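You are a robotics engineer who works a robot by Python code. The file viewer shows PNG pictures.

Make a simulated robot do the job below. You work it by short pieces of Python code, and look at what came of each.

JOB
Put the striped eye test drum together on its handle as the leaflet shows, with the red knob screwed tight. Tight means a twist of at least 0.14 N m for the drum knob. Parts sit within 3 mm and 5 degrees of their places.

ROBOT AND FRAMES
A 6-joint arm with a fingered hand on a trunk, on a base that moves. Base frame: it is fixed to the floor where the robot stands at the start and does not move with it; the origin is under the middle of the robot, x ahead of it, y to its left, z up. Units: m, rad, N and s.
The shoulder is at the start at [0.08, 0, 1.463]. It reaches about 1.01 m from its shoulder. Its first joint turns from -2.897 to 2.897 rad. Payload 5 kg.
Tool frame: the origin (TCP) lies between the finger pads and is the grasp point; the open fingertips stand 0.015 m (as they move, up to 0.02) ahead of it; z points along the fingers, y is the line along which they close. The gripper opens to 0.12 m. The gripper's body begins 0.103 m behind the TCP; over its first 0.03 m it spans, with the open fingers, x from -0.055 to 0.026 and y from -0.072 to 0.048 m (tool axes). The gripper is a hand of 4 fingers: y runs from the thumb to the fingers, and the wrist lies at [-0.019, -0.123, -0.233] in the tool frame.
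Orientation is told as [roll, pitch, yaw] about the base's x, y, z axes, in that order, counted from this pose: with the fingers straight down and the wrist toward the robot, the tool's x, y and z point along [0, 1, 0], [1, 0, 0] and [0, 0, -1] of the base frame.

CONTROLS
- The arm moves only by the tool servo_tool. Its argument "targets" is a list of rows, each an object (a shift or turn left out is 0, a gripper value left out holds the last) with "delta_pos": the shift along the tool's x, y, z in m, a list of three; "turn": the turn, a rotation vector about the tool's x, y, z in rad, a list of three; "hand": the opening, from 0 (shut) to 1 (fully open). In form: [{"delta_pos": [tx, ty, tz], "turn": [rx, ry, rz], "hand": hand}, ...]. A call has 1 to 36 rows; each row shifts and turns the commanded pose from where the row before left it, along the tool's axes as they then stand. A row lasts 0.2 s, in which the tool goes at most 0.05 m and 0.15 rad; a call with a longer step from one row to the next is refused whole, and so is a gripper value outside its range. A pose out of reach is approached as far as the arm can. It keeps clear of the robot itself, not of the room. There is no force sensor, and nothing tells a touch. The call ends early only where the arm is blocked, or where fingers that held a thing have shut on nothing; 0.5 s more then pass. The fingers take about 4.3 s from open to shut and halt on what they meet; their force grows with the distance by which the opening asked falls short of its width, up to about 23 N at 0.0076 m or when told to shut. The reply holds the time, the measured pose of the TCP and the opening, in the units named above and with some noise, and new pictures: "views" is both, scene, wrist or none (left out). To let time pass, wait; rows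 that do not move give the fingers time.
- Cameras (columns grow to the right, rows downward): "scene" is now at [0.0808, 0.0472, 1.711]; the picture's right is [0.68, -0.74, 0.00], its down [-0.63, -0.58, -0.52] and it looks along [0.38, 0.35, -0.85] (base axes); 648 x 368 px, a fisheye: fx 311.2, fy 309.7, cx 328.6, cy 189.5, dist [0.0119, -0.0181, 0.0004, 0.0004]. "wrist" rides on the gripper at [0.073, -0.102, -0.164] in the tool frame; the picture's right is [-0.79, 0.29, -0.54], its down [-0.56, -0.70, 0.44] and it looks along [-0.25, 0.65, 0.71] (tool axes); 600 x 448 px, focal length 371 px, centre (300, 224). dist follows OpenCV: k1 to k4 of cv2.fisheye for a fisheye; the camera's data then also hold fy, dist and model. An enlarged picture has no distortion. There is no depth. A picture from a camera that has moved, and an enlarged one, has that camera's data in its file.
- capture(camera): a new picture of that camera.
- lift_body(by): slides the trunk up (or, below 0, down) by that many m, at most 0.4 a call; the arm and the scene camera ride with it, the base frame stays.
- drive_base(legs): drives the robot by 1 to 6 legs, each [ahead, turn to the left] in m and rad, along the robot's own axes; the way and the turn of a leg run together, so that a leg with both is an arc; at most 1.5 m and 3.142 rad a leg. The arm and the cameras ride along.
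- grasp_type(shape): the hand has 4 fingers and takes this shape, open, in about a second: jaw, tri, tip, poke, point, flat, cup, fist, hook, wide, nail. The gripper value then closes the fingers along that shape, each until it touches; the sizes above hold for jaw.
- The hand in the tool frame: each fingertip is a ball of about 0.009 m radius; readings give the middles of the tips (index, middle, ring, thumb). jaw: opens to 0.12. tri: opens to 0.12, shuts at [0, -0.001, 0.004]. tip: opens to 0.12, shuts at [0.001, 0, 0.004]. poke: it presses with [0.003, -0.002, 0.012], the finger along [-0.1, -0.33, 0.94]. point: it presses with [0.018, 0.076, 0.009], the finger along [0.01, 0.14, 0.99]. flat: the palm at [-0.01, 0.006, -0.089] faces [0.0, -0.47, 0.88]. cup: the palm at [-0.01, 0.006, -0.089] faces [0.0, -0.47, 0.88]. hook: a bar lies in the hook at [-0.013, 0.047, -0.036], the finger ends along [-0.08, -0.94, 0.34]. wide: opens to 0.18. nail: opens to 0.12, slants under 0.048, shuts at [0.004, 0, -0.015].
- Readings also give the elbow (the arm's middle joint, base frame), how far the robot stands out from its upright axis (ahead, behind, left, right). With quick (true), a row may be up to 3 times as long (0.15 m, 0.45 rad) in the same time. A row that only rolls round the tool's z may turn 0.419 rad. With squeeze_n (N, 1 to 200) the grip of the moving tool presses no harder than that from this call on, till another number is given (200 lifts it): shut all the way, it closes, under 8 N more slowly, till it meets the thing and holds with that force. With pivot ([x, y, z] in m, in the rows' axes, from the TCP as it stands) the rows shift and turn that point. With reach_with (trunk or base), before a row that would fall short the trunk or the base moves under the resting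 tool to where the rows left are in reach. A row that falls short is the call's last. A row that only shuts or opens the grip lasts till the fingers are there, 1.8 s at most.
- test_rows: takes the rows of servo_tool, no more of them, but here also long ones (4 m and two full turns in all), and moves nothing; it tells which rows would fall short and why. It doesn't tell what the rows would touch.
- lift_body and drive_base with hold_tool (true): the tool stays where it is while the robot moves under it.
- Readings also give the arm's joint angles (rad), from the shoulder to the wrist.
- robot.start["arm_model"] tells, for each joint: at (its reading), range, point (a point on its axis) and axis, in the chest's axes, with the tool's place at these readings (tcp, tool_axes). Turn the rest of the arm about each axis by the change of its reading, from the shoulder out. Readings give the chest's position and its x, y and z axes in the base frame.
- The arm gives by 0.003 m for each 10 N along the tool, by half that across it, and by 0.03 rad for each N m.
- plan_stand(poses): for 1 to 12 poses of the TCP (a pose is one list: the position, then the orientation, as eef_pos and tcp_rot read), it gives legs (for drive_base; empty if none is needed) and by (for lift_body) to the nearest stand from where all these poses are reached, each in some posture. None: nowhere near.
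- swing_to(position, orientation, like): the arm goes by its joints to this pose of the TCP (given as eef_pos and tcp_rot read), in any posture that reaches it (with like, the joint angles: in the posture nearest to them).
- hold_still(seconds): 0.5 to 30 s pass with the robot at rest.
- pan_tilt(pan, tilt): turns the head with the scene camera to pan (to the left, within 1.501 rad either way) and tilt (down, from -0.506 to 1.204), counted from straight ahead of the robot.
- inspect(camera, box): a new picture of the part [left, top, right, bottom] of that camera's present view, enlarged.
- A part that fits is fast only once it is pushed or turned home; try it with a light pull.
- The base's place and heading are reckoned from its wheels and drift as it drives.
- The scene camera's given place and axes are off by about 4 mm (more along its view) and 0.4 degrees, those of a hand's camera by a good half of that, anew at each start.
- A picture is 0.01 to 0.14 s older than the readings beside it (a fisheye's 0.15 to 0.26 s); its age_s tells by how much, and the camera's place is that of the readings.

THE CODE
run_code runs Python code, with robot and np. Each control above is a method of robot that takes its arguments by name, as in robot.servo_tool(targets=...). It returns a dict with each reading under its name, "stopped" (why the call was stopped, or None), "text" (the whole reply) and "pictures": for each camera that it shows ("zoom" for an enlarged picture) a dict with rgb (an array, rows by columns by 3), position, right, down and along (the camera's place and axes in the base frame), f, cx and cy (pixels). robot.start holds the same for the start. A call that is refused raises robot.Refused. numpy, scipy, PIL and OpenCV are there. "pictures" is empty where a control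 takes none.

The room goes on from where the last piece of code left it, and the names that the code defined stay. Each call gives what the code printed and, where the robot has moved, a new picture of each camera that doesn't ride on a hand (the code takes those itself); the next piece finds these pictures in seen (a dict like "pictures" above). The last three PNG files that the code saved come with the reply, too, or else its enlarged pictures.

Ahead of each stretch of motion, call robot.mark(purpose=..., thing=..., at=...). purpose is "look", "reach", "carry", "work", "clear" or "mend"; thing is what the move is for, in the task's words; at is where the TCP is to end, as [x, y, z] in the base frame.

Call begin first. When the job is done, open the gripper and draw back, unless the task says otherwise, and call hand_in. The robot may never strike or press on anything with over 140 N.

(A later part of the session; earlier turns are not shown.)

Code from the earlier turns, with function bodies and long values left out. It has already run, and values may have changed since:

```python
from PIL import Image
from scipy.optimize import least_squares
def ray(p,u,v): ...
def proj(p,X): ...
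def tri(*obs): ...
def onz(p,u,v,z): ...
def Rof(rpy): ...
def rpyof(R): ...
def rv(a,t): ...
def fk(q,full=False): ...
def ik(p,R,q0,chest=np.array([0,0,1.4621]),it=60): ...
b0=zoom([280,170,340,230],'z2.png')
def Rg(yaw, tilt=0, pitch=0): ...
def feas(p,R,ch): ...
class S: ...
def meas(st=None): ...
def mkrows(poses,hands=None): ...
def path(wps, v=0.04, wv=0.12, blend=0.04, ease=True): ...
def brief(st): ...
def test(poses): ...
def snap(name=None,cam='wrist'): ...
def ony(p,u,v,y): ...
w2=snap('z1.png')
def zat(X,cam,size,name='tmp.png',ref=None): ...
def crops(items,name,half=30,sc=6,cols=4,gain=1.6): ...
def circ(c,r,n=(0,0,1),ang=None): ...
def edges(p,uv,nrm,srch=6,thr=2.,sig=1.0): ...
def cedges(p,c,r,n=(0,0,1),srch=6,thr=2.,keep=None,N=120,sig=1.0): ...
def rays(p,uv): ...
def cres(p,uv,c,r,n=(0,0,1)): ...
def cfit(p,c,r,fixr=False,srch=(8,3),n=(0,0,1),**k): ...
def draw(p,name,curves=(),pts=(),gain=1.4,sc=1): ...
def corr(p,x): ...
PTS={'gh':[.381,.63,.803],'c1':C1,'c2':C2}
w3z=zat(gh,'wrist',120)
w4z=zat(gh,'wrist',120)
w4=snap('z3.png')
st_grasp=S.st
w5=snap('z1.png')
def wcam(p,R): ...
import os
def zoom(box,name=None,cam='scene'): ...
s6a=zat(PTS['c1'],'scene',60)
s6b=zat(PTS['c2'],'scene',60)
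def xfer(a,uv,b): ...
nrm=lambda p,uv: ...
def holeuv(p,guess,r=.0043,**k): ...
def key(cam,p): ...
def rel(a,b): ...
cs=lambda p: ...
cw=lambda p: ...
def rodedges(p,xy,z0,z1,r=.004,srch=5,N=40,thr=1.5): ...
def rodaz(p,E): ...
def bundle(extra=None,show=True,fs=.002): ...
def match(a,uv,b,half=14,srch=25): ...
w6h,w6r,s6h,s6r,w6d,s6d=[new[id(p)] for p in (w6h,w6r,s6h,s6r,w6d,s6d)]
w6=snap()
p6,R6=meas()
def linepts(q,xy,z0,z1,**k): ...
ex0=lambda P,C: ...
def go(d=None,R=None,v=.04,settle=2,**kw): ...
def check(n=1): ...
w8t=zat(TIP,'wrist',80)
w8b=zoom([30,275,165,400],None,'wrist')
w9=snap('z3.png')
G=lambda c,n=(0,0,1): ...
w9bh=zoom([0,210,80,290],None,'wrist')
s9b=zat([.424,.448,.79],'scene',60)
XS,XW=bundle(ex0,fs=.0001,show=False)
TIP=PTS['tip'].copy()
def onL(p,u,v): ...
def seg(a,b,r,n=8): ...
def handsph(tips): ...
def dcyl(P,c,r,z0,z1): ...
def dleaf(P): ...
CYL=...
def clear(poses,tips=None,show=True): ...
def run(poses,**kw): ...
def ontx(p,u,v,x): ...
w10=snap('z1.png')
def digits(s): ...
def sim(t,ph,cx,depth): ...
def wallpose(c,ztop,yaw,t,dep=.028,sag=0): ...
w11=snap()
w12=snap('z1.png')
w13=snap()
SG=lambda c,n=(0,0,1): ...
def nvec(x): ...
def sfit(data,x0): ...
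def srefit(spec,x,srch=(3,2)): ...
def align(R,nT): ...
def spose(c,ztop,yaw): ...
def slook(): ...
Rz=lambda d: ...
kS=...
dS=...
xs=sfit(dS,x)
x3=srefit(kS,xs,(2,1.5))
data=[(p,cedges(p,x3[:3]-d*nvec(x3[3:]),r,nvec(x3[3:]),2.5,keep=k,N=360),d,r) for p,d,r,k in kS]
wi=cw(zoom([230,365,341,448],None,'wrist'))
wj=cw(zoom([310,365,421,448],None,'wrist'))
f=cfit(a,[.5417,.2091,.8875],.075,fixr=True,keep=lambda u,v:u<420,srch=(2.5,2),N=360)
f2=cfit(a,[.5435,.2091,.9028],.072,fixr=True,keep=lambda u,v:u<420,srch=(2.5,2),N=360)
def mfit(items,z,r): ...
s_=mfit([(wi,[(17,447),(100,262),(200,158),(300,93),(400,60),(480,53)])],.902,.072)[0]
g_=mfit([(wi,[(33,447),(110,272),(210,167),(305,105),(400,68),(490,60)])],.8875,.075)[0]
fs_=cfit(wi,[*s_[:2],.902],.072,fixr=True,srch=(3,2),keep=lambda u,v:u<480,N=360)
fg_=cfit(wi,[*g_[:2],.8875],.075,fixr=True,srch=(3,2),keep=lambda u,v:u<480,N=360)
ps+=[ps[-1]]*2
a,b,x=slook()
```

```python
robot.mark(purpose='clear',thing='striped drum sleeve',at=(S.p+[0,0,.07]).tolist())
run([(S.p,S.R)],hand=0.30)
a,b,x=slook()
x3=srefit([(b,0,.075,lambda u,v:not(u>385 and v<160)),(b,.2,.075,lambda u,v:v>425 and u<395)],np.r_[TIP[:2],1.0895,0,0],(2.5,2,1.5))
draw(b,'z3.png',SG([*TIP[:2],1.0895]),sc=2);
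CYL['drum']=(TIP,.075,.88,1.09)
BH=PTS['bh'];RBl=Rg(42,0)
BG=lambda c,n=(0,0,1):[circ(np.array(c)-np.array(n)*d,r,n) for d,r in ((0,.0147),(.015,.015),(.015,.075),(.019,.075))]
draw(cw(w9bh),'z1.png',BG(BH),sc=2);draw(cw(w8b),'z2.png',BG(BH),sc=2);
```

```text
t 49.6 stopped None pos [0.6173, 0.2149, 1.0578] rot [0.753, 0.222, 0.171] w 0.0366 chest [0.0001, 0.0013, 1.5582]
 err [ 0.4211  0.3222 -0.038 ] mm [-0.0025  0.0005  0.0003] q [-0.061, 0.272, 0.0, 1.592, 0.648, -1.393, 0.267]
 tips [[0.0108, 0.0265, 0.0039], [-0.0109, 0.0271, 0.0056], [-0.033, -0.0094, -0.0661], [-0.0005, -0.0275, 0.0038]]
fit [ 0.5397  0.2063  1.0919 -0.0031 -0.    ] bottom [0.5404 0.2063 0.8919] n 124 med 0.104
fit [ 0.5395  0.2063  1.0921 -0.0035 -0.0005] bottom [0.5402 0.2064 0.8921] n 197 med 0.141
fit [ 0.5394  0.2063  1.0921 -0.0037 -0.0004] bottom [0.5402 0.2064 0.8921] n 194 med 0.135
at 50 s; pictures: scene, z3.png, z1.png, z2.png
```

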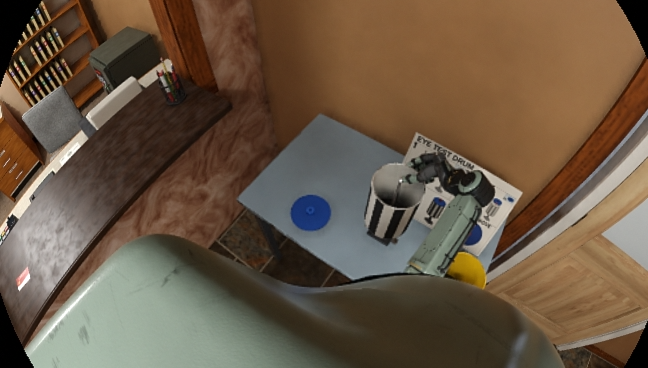

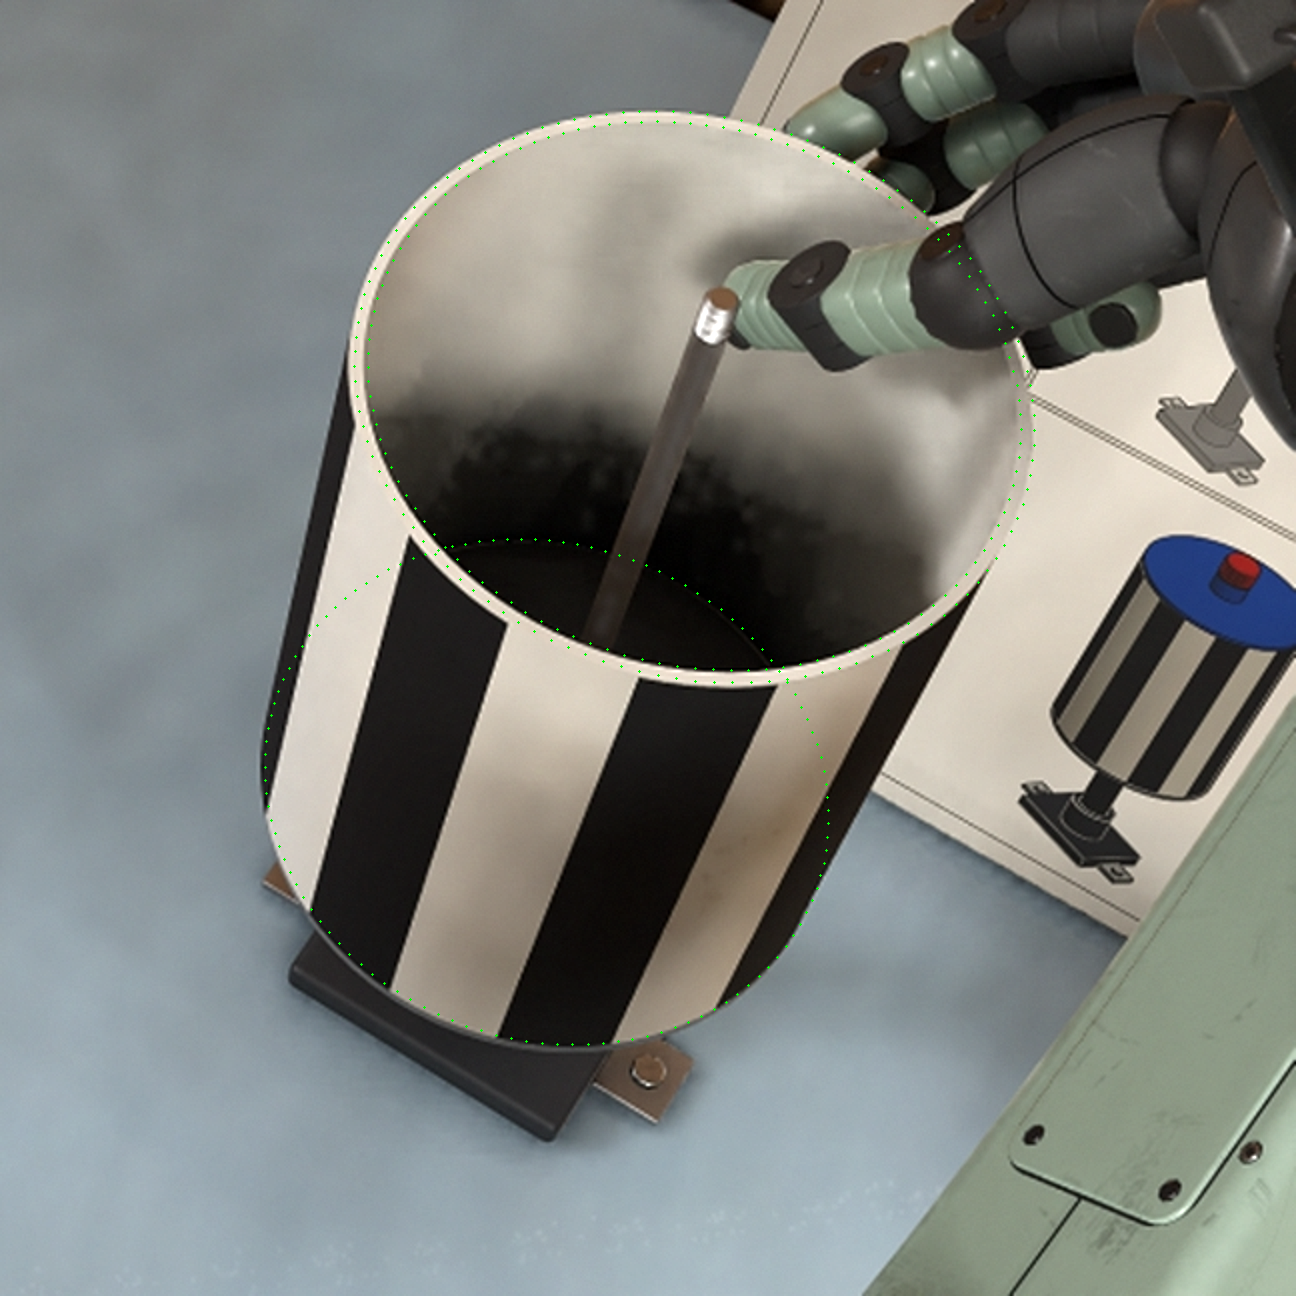

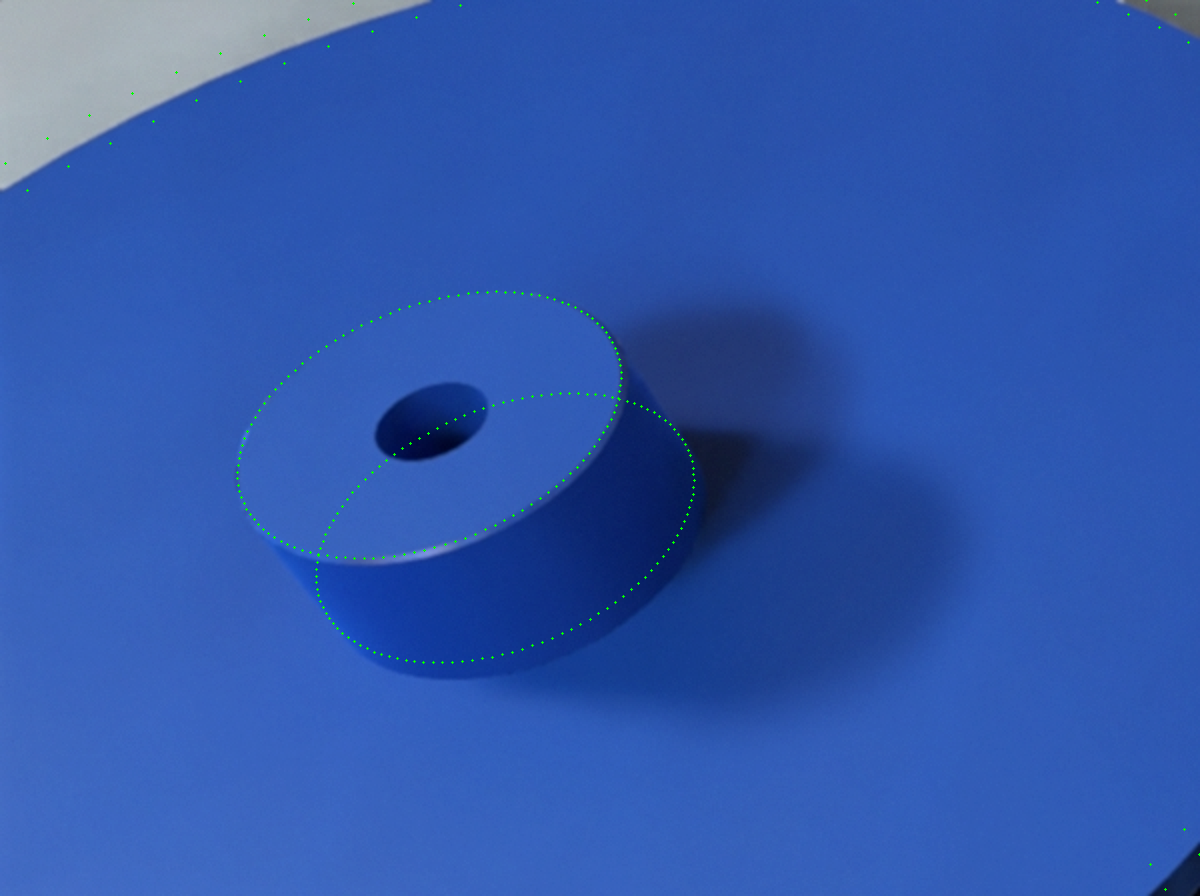

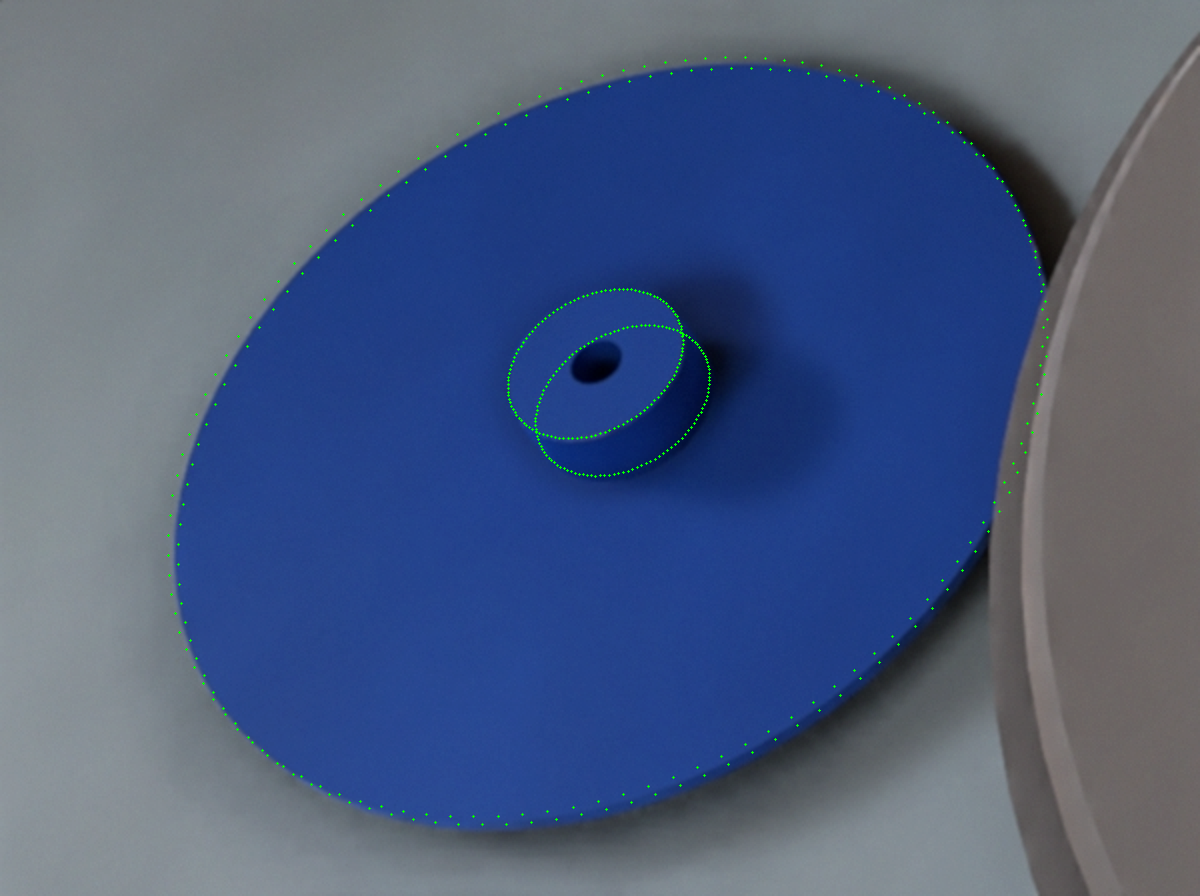

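```python
PT3=np.array([0,0.0,.0045])
pB=np.r_[BH[:2],BH[2]-.005]-RBl@PT3
ps=path([(S.p+[0,0,.13],S.R),([.47,.41,1.15],Rg(35,10)),(pB+[0,0,.16],RBl),(pB+[0,0,.035],RBl)],v=.045,wv=.13,blend=.06);ps+=[ps[-1]]*2
clear(ps[3:]);test(ps)
robot.mark(purpose='reach',thing='blue disc',at=pB.tolist())
run(ps,hands=[.3]*3+[.4]*(len(ps)-3))
w14=zat(BH,'wrist',100)
draw(cw(w14),'z1.png',BG(BH),sc=2);
f=cfit(cw(w14),BH,.0043,srch=(14,6,3));print(f[0],f[1],len(f[2]),f[3],BH)
```

```text
{'rod': 0.052, 'grey': 0.137, 'yellow': 0.253, 'drum': 0.056, 'leaf': 0.194, 'table': 0.047} joint margin 0.336
21 every row is in reach
fingertips at the last pose, as now bent (base frame): [[0.44, 0.479, 0.82], [0.454, 0.462, 0.819], [0.442, 0.422, 0.89], [0.406, 0.434, 0.82]]
t 53.9 stopped None pos [0.4266, 0.4527, 0.8247] rot [-0.003, 0.0, 0.737] w 0.0479 chest [0.0001, 0.0015, 1.5582]
 err [-0.4935 -0.0268  0.1151] mm [-0.0022 -0.002   0.004 ] q [-0.925, 0.208, 0.0, 1.147, -0.175, -0.726, 0.281]
 tips [[0.0113, 0.033, 0.0041], [-0.0105, 0.0332, 0.0049], [-0.0328, -0.0082, -0.0655], [0.0002, -0.0341, 0.0046]]
[0.4245 0.4519 0.7901] 0.004298185862307207 120 0.005376905365914696 [0.4271 0.4527 0.7901]
at 54 s; pictures: scene, z1.png
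```

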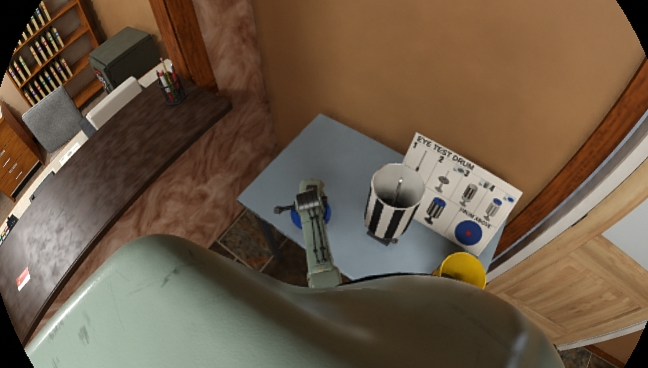

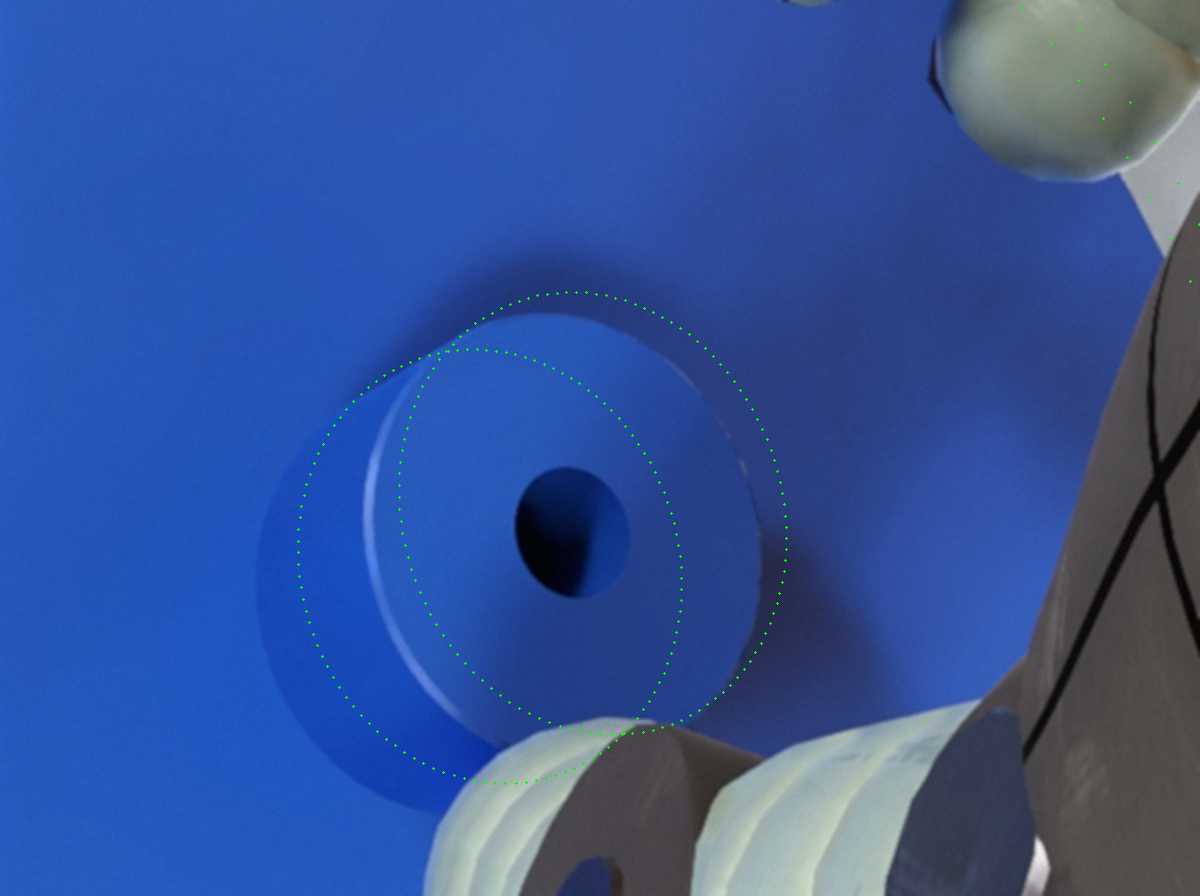

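```python
shots=[w2,w4,w5,w6,w8t,w9,w10,w11,w12,w13,w14,w3z]
CT={k:np.mean([meas(p['st'])[1].T@(p[k]-(meas(p['st'])[0] if k=='position' else 0)) for p in shots],0) for k in('position','right','down','along')}
print(CT);CT=corr(CT,XW)
def ct(p,pose=None):
    pm,Rm=pose or (S.p,S.R);return {**p,'position':pm+Rm@CT['position'],**{k:Rm@CT[k] for k in('right','down','along')}}
def hole3(q,guess,r=.0043,**k):
    f=cfit(q,guess,r,srch=(16,8,3),**k);return q['position']+(f[0]-q['position'])*r/f[1],f
for nm,p,pose,g in (('w4z',w4z,meas(st_grasp),PTS['h4']),('w6h',w6h,(p6,R6),PTS['h6'])):
    h=hole3(ct(p,pose),g)[0];print(nm,pose[1].T@(h-pose[0]))
h=hole3(ct(w14),f[0])[0];print(h,h-BH)
```

```text
{'position': array([ 0.0735, -0.1009, -0.1635]), 'right': array([-0.7894,  0.2883, -0.542 ]), 'down': array([-0.5597, -0.7006,  0.4426]), 'along': array([-0.2521,  0.6527,  0.7144])}
w4z [ 0.0063 -0.0009 -0.0028]
w6h [ 0.0065 -0.0008 -0.0025]
[0.4254 0.4518 0.7909] [-0.0017 -0.0009  0.0008]
at 54 s; pictures: none, as the robot has not moved
```

```python
pB=np.r_[h[:2],h[2]-.0055]-RBl@np.array([0.0003,0.0003,.0045])
run(path([(pB,RBl)],v=.014),hand=.35)
run([(S.p,S.R)]*2,hand=0.0,squeeze_n=15)
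w15=zat(S.p,'wrist',100);w15d=zoom([140,200,471,448],None,'wrist');BHc=h.copy()
hb,fb_=hole3(ct(w15),h);HB=S.R.T@(hb-S.p);print(hb-h,HB,fb_[1],fb_[3])
draw(ct(w15),'z1.png',BG(hb),sc=2,gain=1.);
BG=lambda c,n=(0,0,1):[circ(np.array(c)-np.array(n)*d,r,n) for d,r in ((0,.0147),(.016,.015),(.016,.075),(.020,.075))]
draw(ct(w15d),'z2.png',BG(hb),sc=2,gain=1.);
for P in ([0.47,0.28,1.165],[0.48,0.295,1.165],[0.49,0.30,1.165],[0.46,0.30,1.165],[.44,.22,1.165]): print(P,proj(ct(w5,(np.array(P),RBl)),[[*TIP[:2],z] for z in (1.124,1.06)]).round().tolist(),round(feas(P,RBl,np.array([0,0,1.558]))[0],2))
```

```text
t 55.4 stopped None pos [0.4252, 0.4512, 0.7887] rot [-0.002, -0.001, 0.736] w 0.0422 chest [0.0001, 0.0015, 1.5582]
 err [-0.1365 -0.206  -1.188 ] mm [-0.0008 -0.0021  0.003 ] q [-0.925, 0.246, 0.0, 0.983, -0.204, -0.602, 0.321]
 tips [[0.011, 0.0293, 0.0036], [-0.0113, 0.0299, 0.0038], [-0.0329, -0.0085, -0.0649], [0.0001, -0.0302, 0.0032]]
t 57.5 stopped None pos [0.4251, 0.4512, 0.7885] rot [-0.001, -0.001, 0.735] w 0.0225 chest [0.0002, 0.0016, 1.5582]
 err [-0.2365 -0.206  -1.388 ] mm [-0.0001 -0.0014  0.002 ] q [-0.925, 0.246, 0.0, 0.983, -0.204, -0.6, 0.321]
 tips [[0.0106, 0.016, 0.0037], [-0.0119, 0.0191, 0.0037], [-0.033, -0.0079, -0.0739], [-0.0005, -0.0224, 0.0034]]
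[-0.0008 -0.0008  0.0006] [ 0.0002 -0.0008 -0.0016] 0.004315123670427905 0.024168789173573905
[0.47, 0.28, 1.165] [[386.0, 396.0], [330.0, 405.0]] 0.21
[0.48, 0.295, 1.165] [[387.0, 425.0], [329.0, 430.0]] 0.23
[0.49, 0.3, 1.165] [[381.0, 441.0], [323.0, 443.0]] 0.24
[0.46, 0.3, 1.165] [[407.0, 418.0], [349.0, 424.0]] 0.22
[0.44, 0.22, 1.165] [[374.0, 302.0], [326.0, 323.0]] 0.16
at 57 s; pictures: scene, z1.png, z2.png
```

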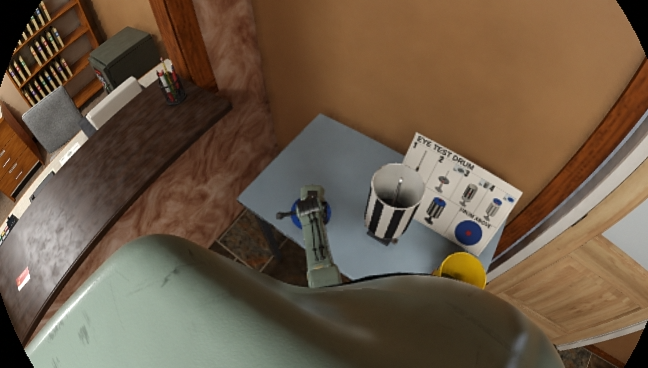

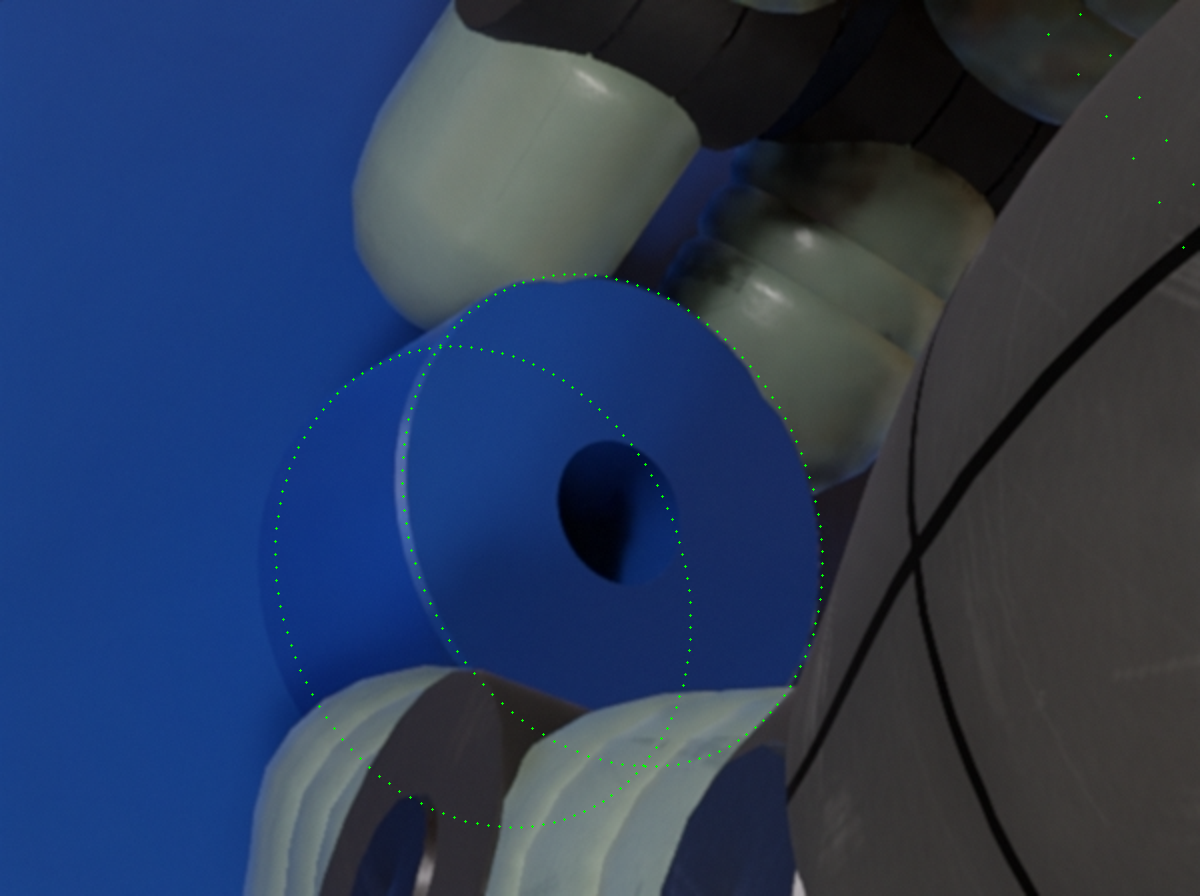

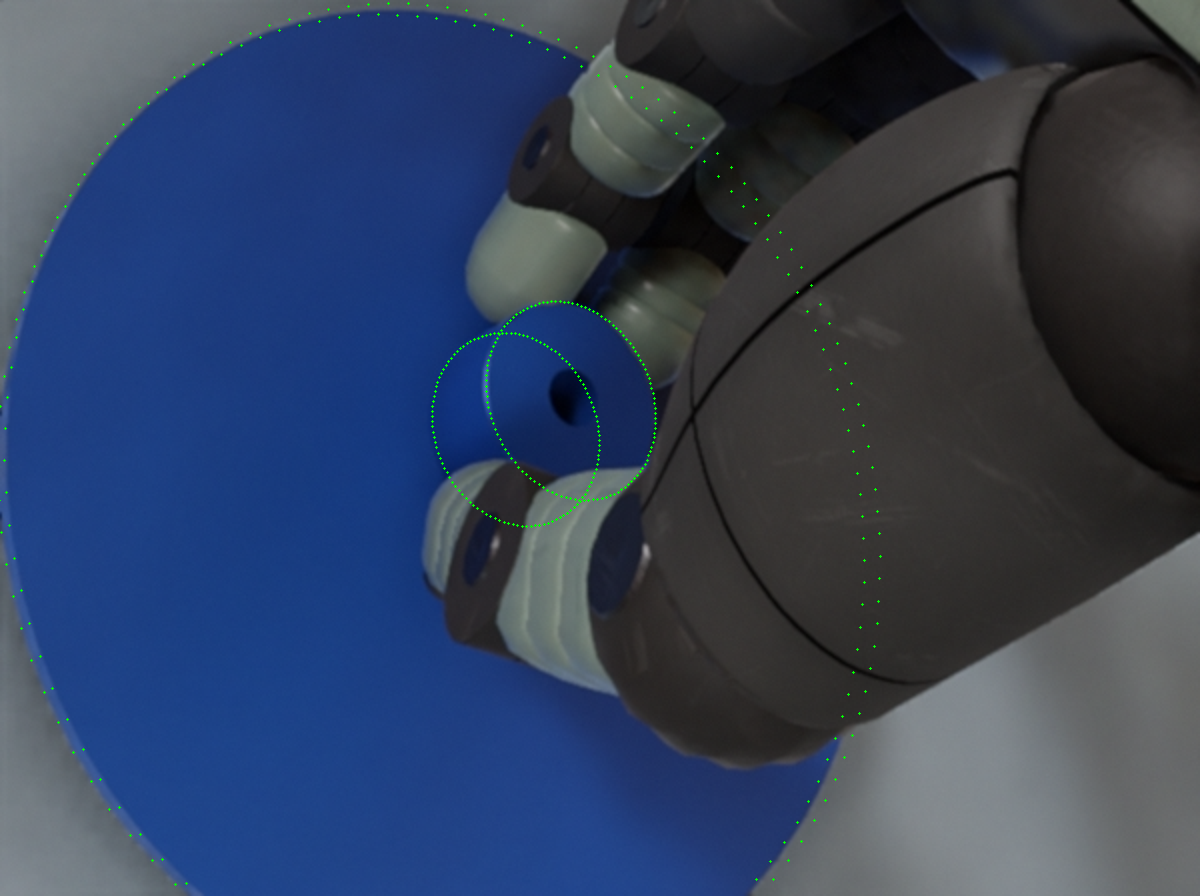

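```python
s15=zat(TIP,'scene',60);s15a=zat(PTS['c1'],'scene',60);s15b=zat(PTS['c2'],'scene',60)
def drift():
    for ref,uv,X in ((s6a,(324.5,309),PTS['c1']),(s6b,(317,318),PTS['c2'])):
        z=zat(X,'scene',60);m=match(ref,uv,z,half=30);print('drift mrad',(nrm(z,m[0])-nrm(ref,uv))*1000,round(m[1],3))
drift()
RB2=Rg(50,0)
pT=TIP+[0,0,.031+.012]-RB2@HB
robot.mark(purpose='carry',thing='blue disc',at=(pT-[0,0,.056]).tolist())
ps=path([(S.p+[0,0,.1],RBl),([.445,.415,1.18],Rg(46,0)),(pT+[-.01,.02,.01],RB2),(pT,RB2)],v=.04,blend=.1);ps+=[ps[-1]]*3
clear(ps);test(ps);print(min((p[2]-.03-1.09) for p,R in ps if np.linalg.norm(p[:2]-TIP[:2])<.17))
run(ps)
def bcheck():
    H=S.p+S.R@HB
    sz=cs(zat(TIP+[0,0,.01],'scene',80));wz=ct(zat(S.p,'wrist',100));wd=ct(zoom([140,200,471,448],None,'wrist'))
    hw,fw=hole3(wz,H);print('hole in tool',S.R.T@(hw-S.p),fw[1],'cmd',(H-TIP)*1000,'read',(meas()[0]+meas()[1]@HB-TIP)*1000)
    draw(sz,'z1.png',BG(H),sc=2,gain=1.3);draw(wd,'z2.png',BG(H),sc=2,gain=1.2);return sz,wz,wd,H
BG=lambda c,n=(0,0,1):[circ(np.array(c)-np.array(n)*d,r,n) for d,r in ((0,.0147),(.017,.015),(.017,.075),(.021,.075))]
sz,wz,wd,H=bcheck();drift()
```

```text
drift mrad [0.2114 0.0413] 0.996
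drift mrad [ 0.0745 -0.089 ] 0.996
{'rod': 0.029, 'grey': 0.13, 'yellow': 0.275, 'drum': 0.06, 'leaf': 0.247, 'table': 0.028} joint margin 0.176
21 every row is in reach
fingertips at the last pose, as now bent (base frame): [[0.546, 0.228, 1.16], [0.565, 0.214, 1.16], [0.564, 0.18, 1.238], [0.529, 0.191, 1.161]]
0.044618201542085734
t 61.8 stopped None pos [0.5451, 0.2073, 1.1637] rot [-0.002, 0.004, 0.874] w 0.021 chest [0.0006, 0.0016, 1.5582]
 err [ 2.2014  0.4188 -0.9182] mm [-0.0044  0.001   0.0013] q [-0.25, 0.284, 0.0, 2.098, 0.368, -1.822, -0.431]
 tips [[0.011, 0.0159, 0.0042], [-0.0122, 0.0183, 0.0053], [-0.0329, -0.0045, -0.0786], [-0.0005, -0.0224, 0.0034]]
hole in tool [-0.0005  0.0001  0.    ] 0.004258115555494225 cmd [ 0. -0. 43.] read [ 2.2036  0.4247 42.0844]
drift mrad [0.1279 0.0901] 0.997
drift mrad [-0.0365 -0.1033] 0.996
at 62 s; pictures: scene, z1.png, z2.png
```

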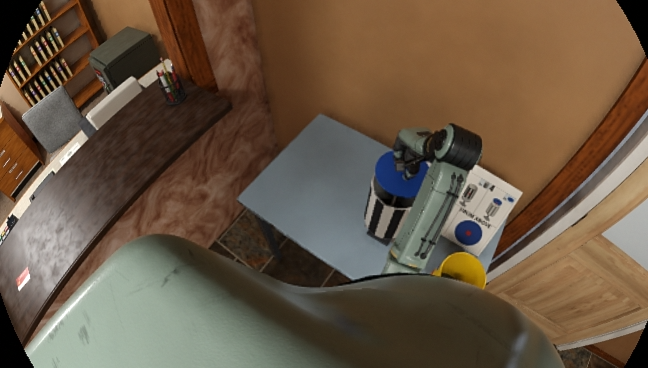

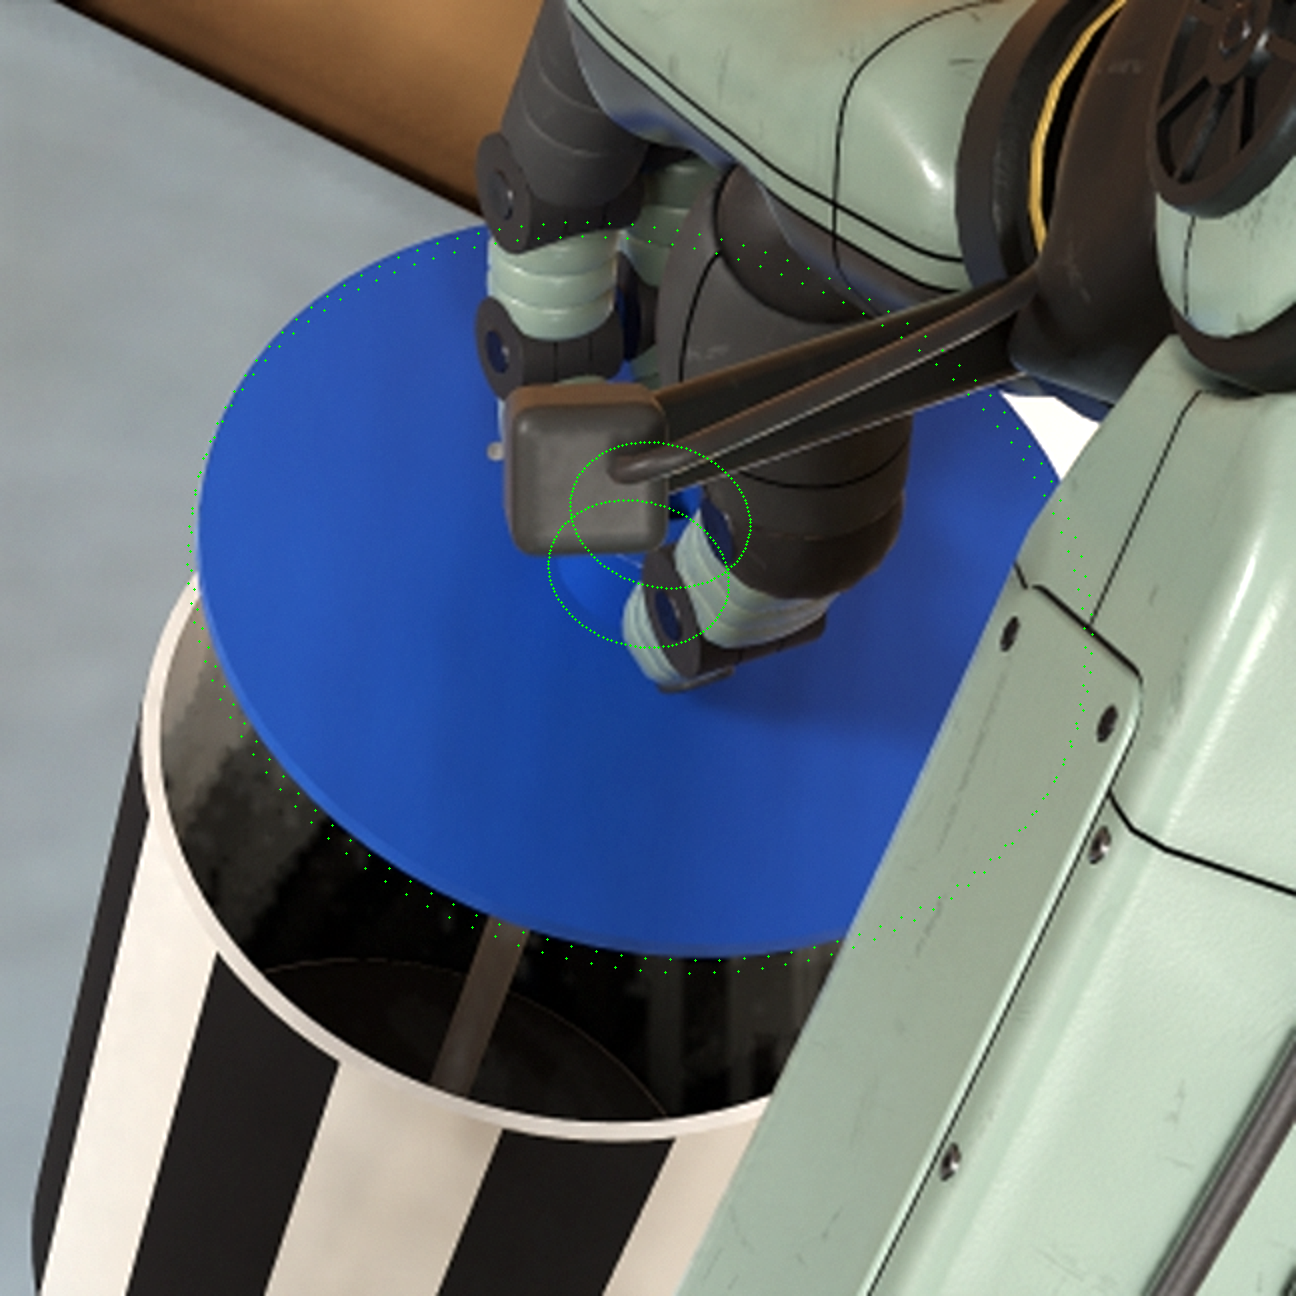

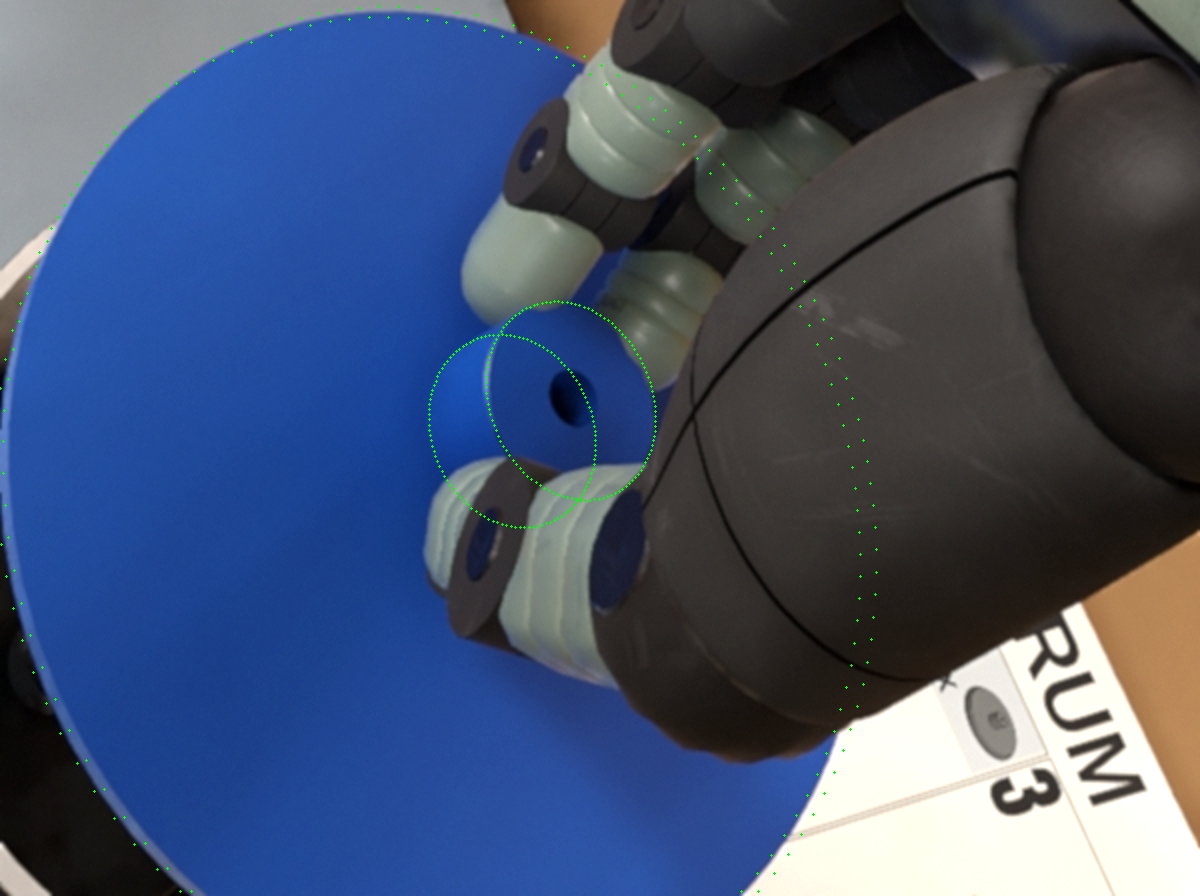

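```python
def outline(p,c,n=(0,0,1),keep=None,srch=8,d0=.017,d1=.021,r=.075):
    ang=np.linspace(0,2*np.pi,240,endpoint=False);n=np.array(n,float);P=circ(c,r,n,ang)
    near=((P-c)*(p['position']-P)).sum(1)>0
    P=P-np.outer(np.where(near,d1,d0),n);uv=proj(p,P);nr=uv-proj(p,c-n*d0);nr/=np.linalg.norm(nr,axis=1)[:,None]
    im=p['rgb'].astype(float);q={**p,'rgb':np.repeat(np.clip((im[...,2]-im[...,0]),0,255)[...,None],3,2)}
    m=np.array([keep(*u) for u in uv]) if keep else np.ones(len(uv),bool)
    return edges(q,uv[m&~near],nr[m&~near],srch,5),edges(q,uv[m&near],nr[m&near],srch,5)
# model from the table pictures
D=[(p,outline(p,PTS['bh'],keep=k),onz(p,*proj(p,cfit(p,PTS['bh'],.0043,srch=(6,3))[0])[0],PTS['bh'][2])) for p,k in ((cs(s9b),None),(cs(b0),None),(cw(w8b),lambda u,v:u<490))]
f=least_squares(lambda x:np.concatenate([cres(p,E[i],c-[0,0,x[i]],x[2])*1000 for p,E,c in D for i in (0,1)]),[.017,.021,.075],loss='cauchy',f_scale=.3,x_scale=.001);BM=f.x;print(BM,np.median(abs(f.fun)))
ks=lambda u,v:(u<235 and v<300) or (v>290 and u<410) or (u>503 and 200<v<238)
Es=outline(sz,H+[.002,0,0],keep=ks);Ew=outline(wd,H,keep=lambda u,v:(u<285) or (v>375),srch=3)
for dz in (-.002,0,.002):
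    f=least_squares(lambda x:np.concatenate([cres(sz,Es[i],np.r_[x,H[2]+dz-BM[i]],BM[2])*1000 for i in (0,1)]),H[:2],loss='cauchy',f_scale=.3,x_scale=.001);print(dz,(f.x-TIP[:2])*1000,np.median(abs(f.fun)),f.cost)
ehw=hole3(wz,H)[1][2]
f=least_squares(lambda x:np.concatenate([cres(wd,Ew[i],x[:3]-BM[i]*nvec(x[3:]),BM[2],nvec(x[3:]))*1000 for i in (0,1)]+[cres(wz,ehw,x[:3],.0043,nvec(x[3:]))*1000]),np.r_[H,0,0],loss='cauchy',f_scale=.3,x_scale=.001);print('wrist',S.R.T@(f.x[:3]-S.p),f.x[3:],np.median(abs(f.fun)))
f=least_squares(lambda x:np.concatenate([cres(sz,Es[i],x[:3]-BM[i]*nvec(x[3:]),BM[2],nvec(x[3:]))*1000 for i in (0,1)]),np.r_[H,0,0],loss='cauchy',f_scale=.3,x_scale=.001);print('scene',(f.x[:3]-TIP)*1000,f.x[3:],np.median(abs(f.fun)))
w16=snap('z1.png');w16r=zat([*TIP[:2],.92],'wrist',80);draw(ct(w16r),'z2.png',G(np.r_[TIP[:2],.92]),gain=3.,sc=2);
```

```text
[0.0175 0.0216 0.075 ] 0.0744169886931767
-0.002 [4.8459 1.3614] 0.11691085776567578 1.6615075391678664
0 [3.7046 0.7815] 0.09572007312521474 2.5481153542831754
0.002 [2.5634 0.2343] 0.09561681701311664 3.539786140022104
wrist [-0.0004 -0.     -0.0002] [0.0033 0.0023] 0.021157797083212748
scene [ 3.7551  0.8097 42.5441] [0.0138 0.0007] 0.04276990244293788
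at 62 s; pictures: z1.png, z2.png
```

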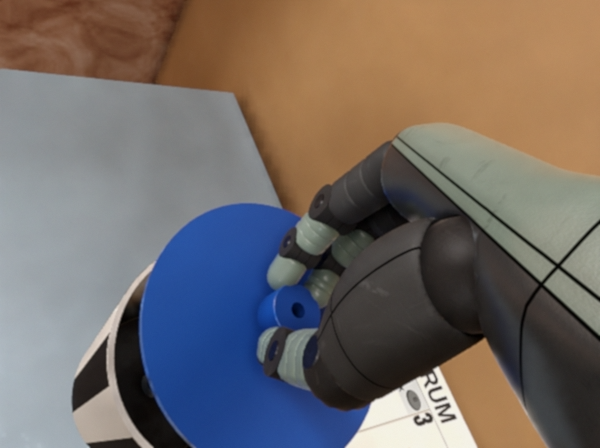

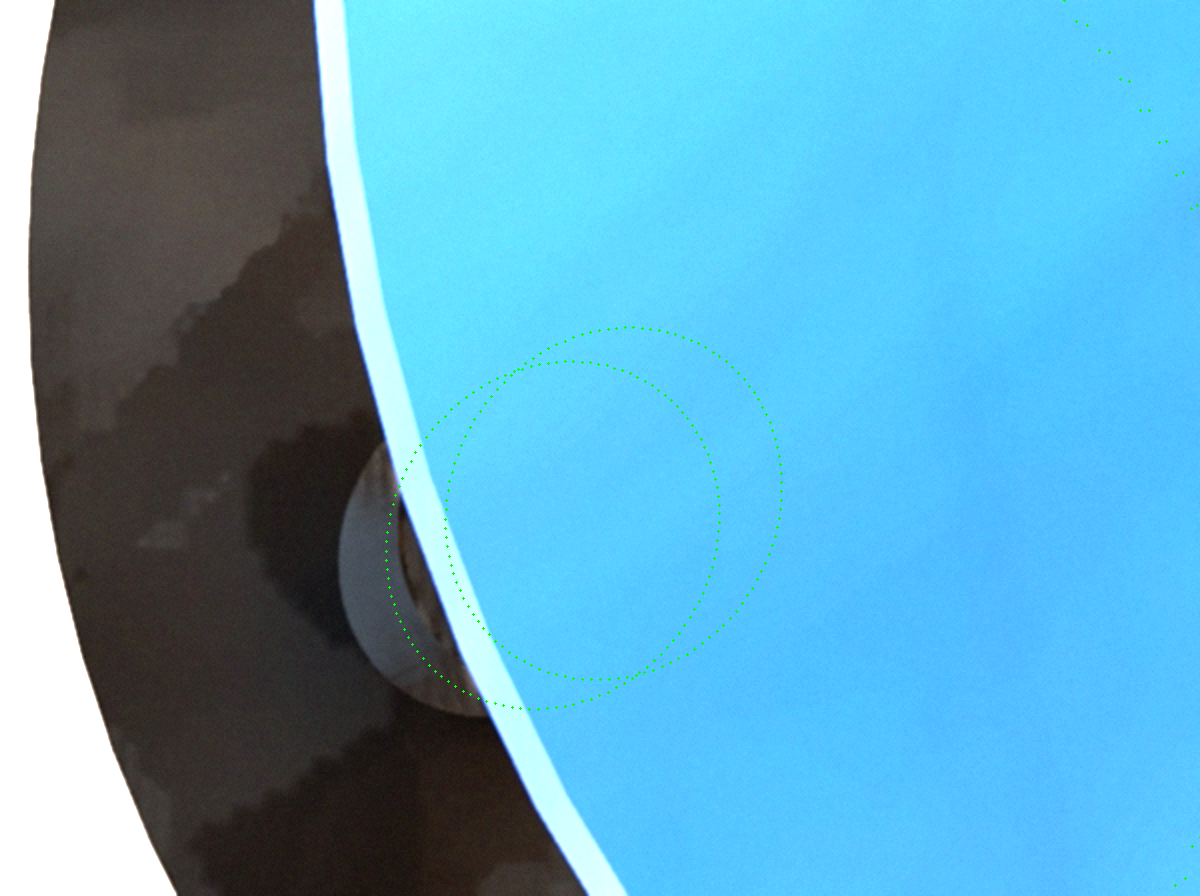

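```python
def bfit(sz,H):
    Es=outline(sz,H,keep=lambda u,v:ks(*(np.array([u,v])-proj(sz,H)[0]+uv0)))
    f=least_squares(lambda x:np.concatenate([cres(sz,Es[i],np.r_[x,H[2]-BM[i]],BM[2])*1000 for i in (0,1)]),H[:2],loss='cauchy',f_scale=.3,x_scale=.001);print('scene, cmd height',(f.x-TIP[:2])*1000,np.median(abs(f.fun)))
    f=least_squares(lambda x:np.concatenate([cres(sz,Es[i],x[:3]-BM[i]*nvec(x[3:]),BM[2],nvec(x[3:]))*1000 for i in (0,1)]),np.r_[H,0,0],loss='cauchy',f_scale=.3,x_scale=.001);print('scene free',(f.x[:3]-TIP)*1000,f.x[3:],np.median(abs(f.fun)))
def wfit(wz,wd,H):
    Ew=outline(wd,H,keep=lambda u,v:(u<285) or (v>375),srch=5);ehw=hole3(wz,H)[1][2]
    f=least_squares(lambda x:np.concatenate([cres(wd,Ew[i],x[:3]-BM[i]*nvec(x[3:]),BM[2],nvec(x[3:]))*1000 for i in (0,1)]+[cres(wz,ehw,x[:3],.0043,nvec(x[3:]))*1000]),np.r_[H,0,0],loss='cauchy',f_scale=.3,x_scale=.001);print('wrist',S.R.T@(f.x[:3]-S.p)*1000,f.x[3:],np.median(abs(f.fun)))
uv0=proj(sz,H+[.003,0,0])[0]
go([-.0033,-.0007,-.009],v=.005)
sz,wz,wd,H=bcheck();bfit(sz,H);wfit(wz,wd,H);drift();os.remove('z2.png')
```

```text
t 63.1 stopped None pos [0.5423, 0.2069, 1.1538] rot [-0.002, 0.004, 0.874] w 0.0211 chest [0.0005, 0.0015, 1.5582]
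 err [ 2.7014  0.7188 -1.8182] mm [-0.0044  0.001   0.0013] q [-0.25, 0.26, 0.0, 2.1, 0.367, -1.799, -0.44]
 tips [[0.011, 0.0159, 0.0042], [-0.0122, 0.0197, 0.0039], [-0.0329, -0.0045, -0.0786], [-0.0005, -0.0224, 0.0034]]
hole in tool [-0.0003 -0.0005 -0.0006] 0.004274038980176542 cmd [-3.3 -0.7 34. ] read [-0.5964  0.0247 32.1844]
scene, cmd height [-1.0245 -0.4015] 0.08417903904005264
scene free [-0.4023 -0.0491 32.8236] [0.0042 0.0016] 0.03945040345768036
wrist [-0.4641 -0.2057 -0.1623] [0.0015 0.0026] 0.022917645412480307
drift mrad [0.1188 0.168 ] 0.996
drift mrad [ 0.1154 -0.0375] 0.997
at 63 s; pictures: scene, z1.png
```

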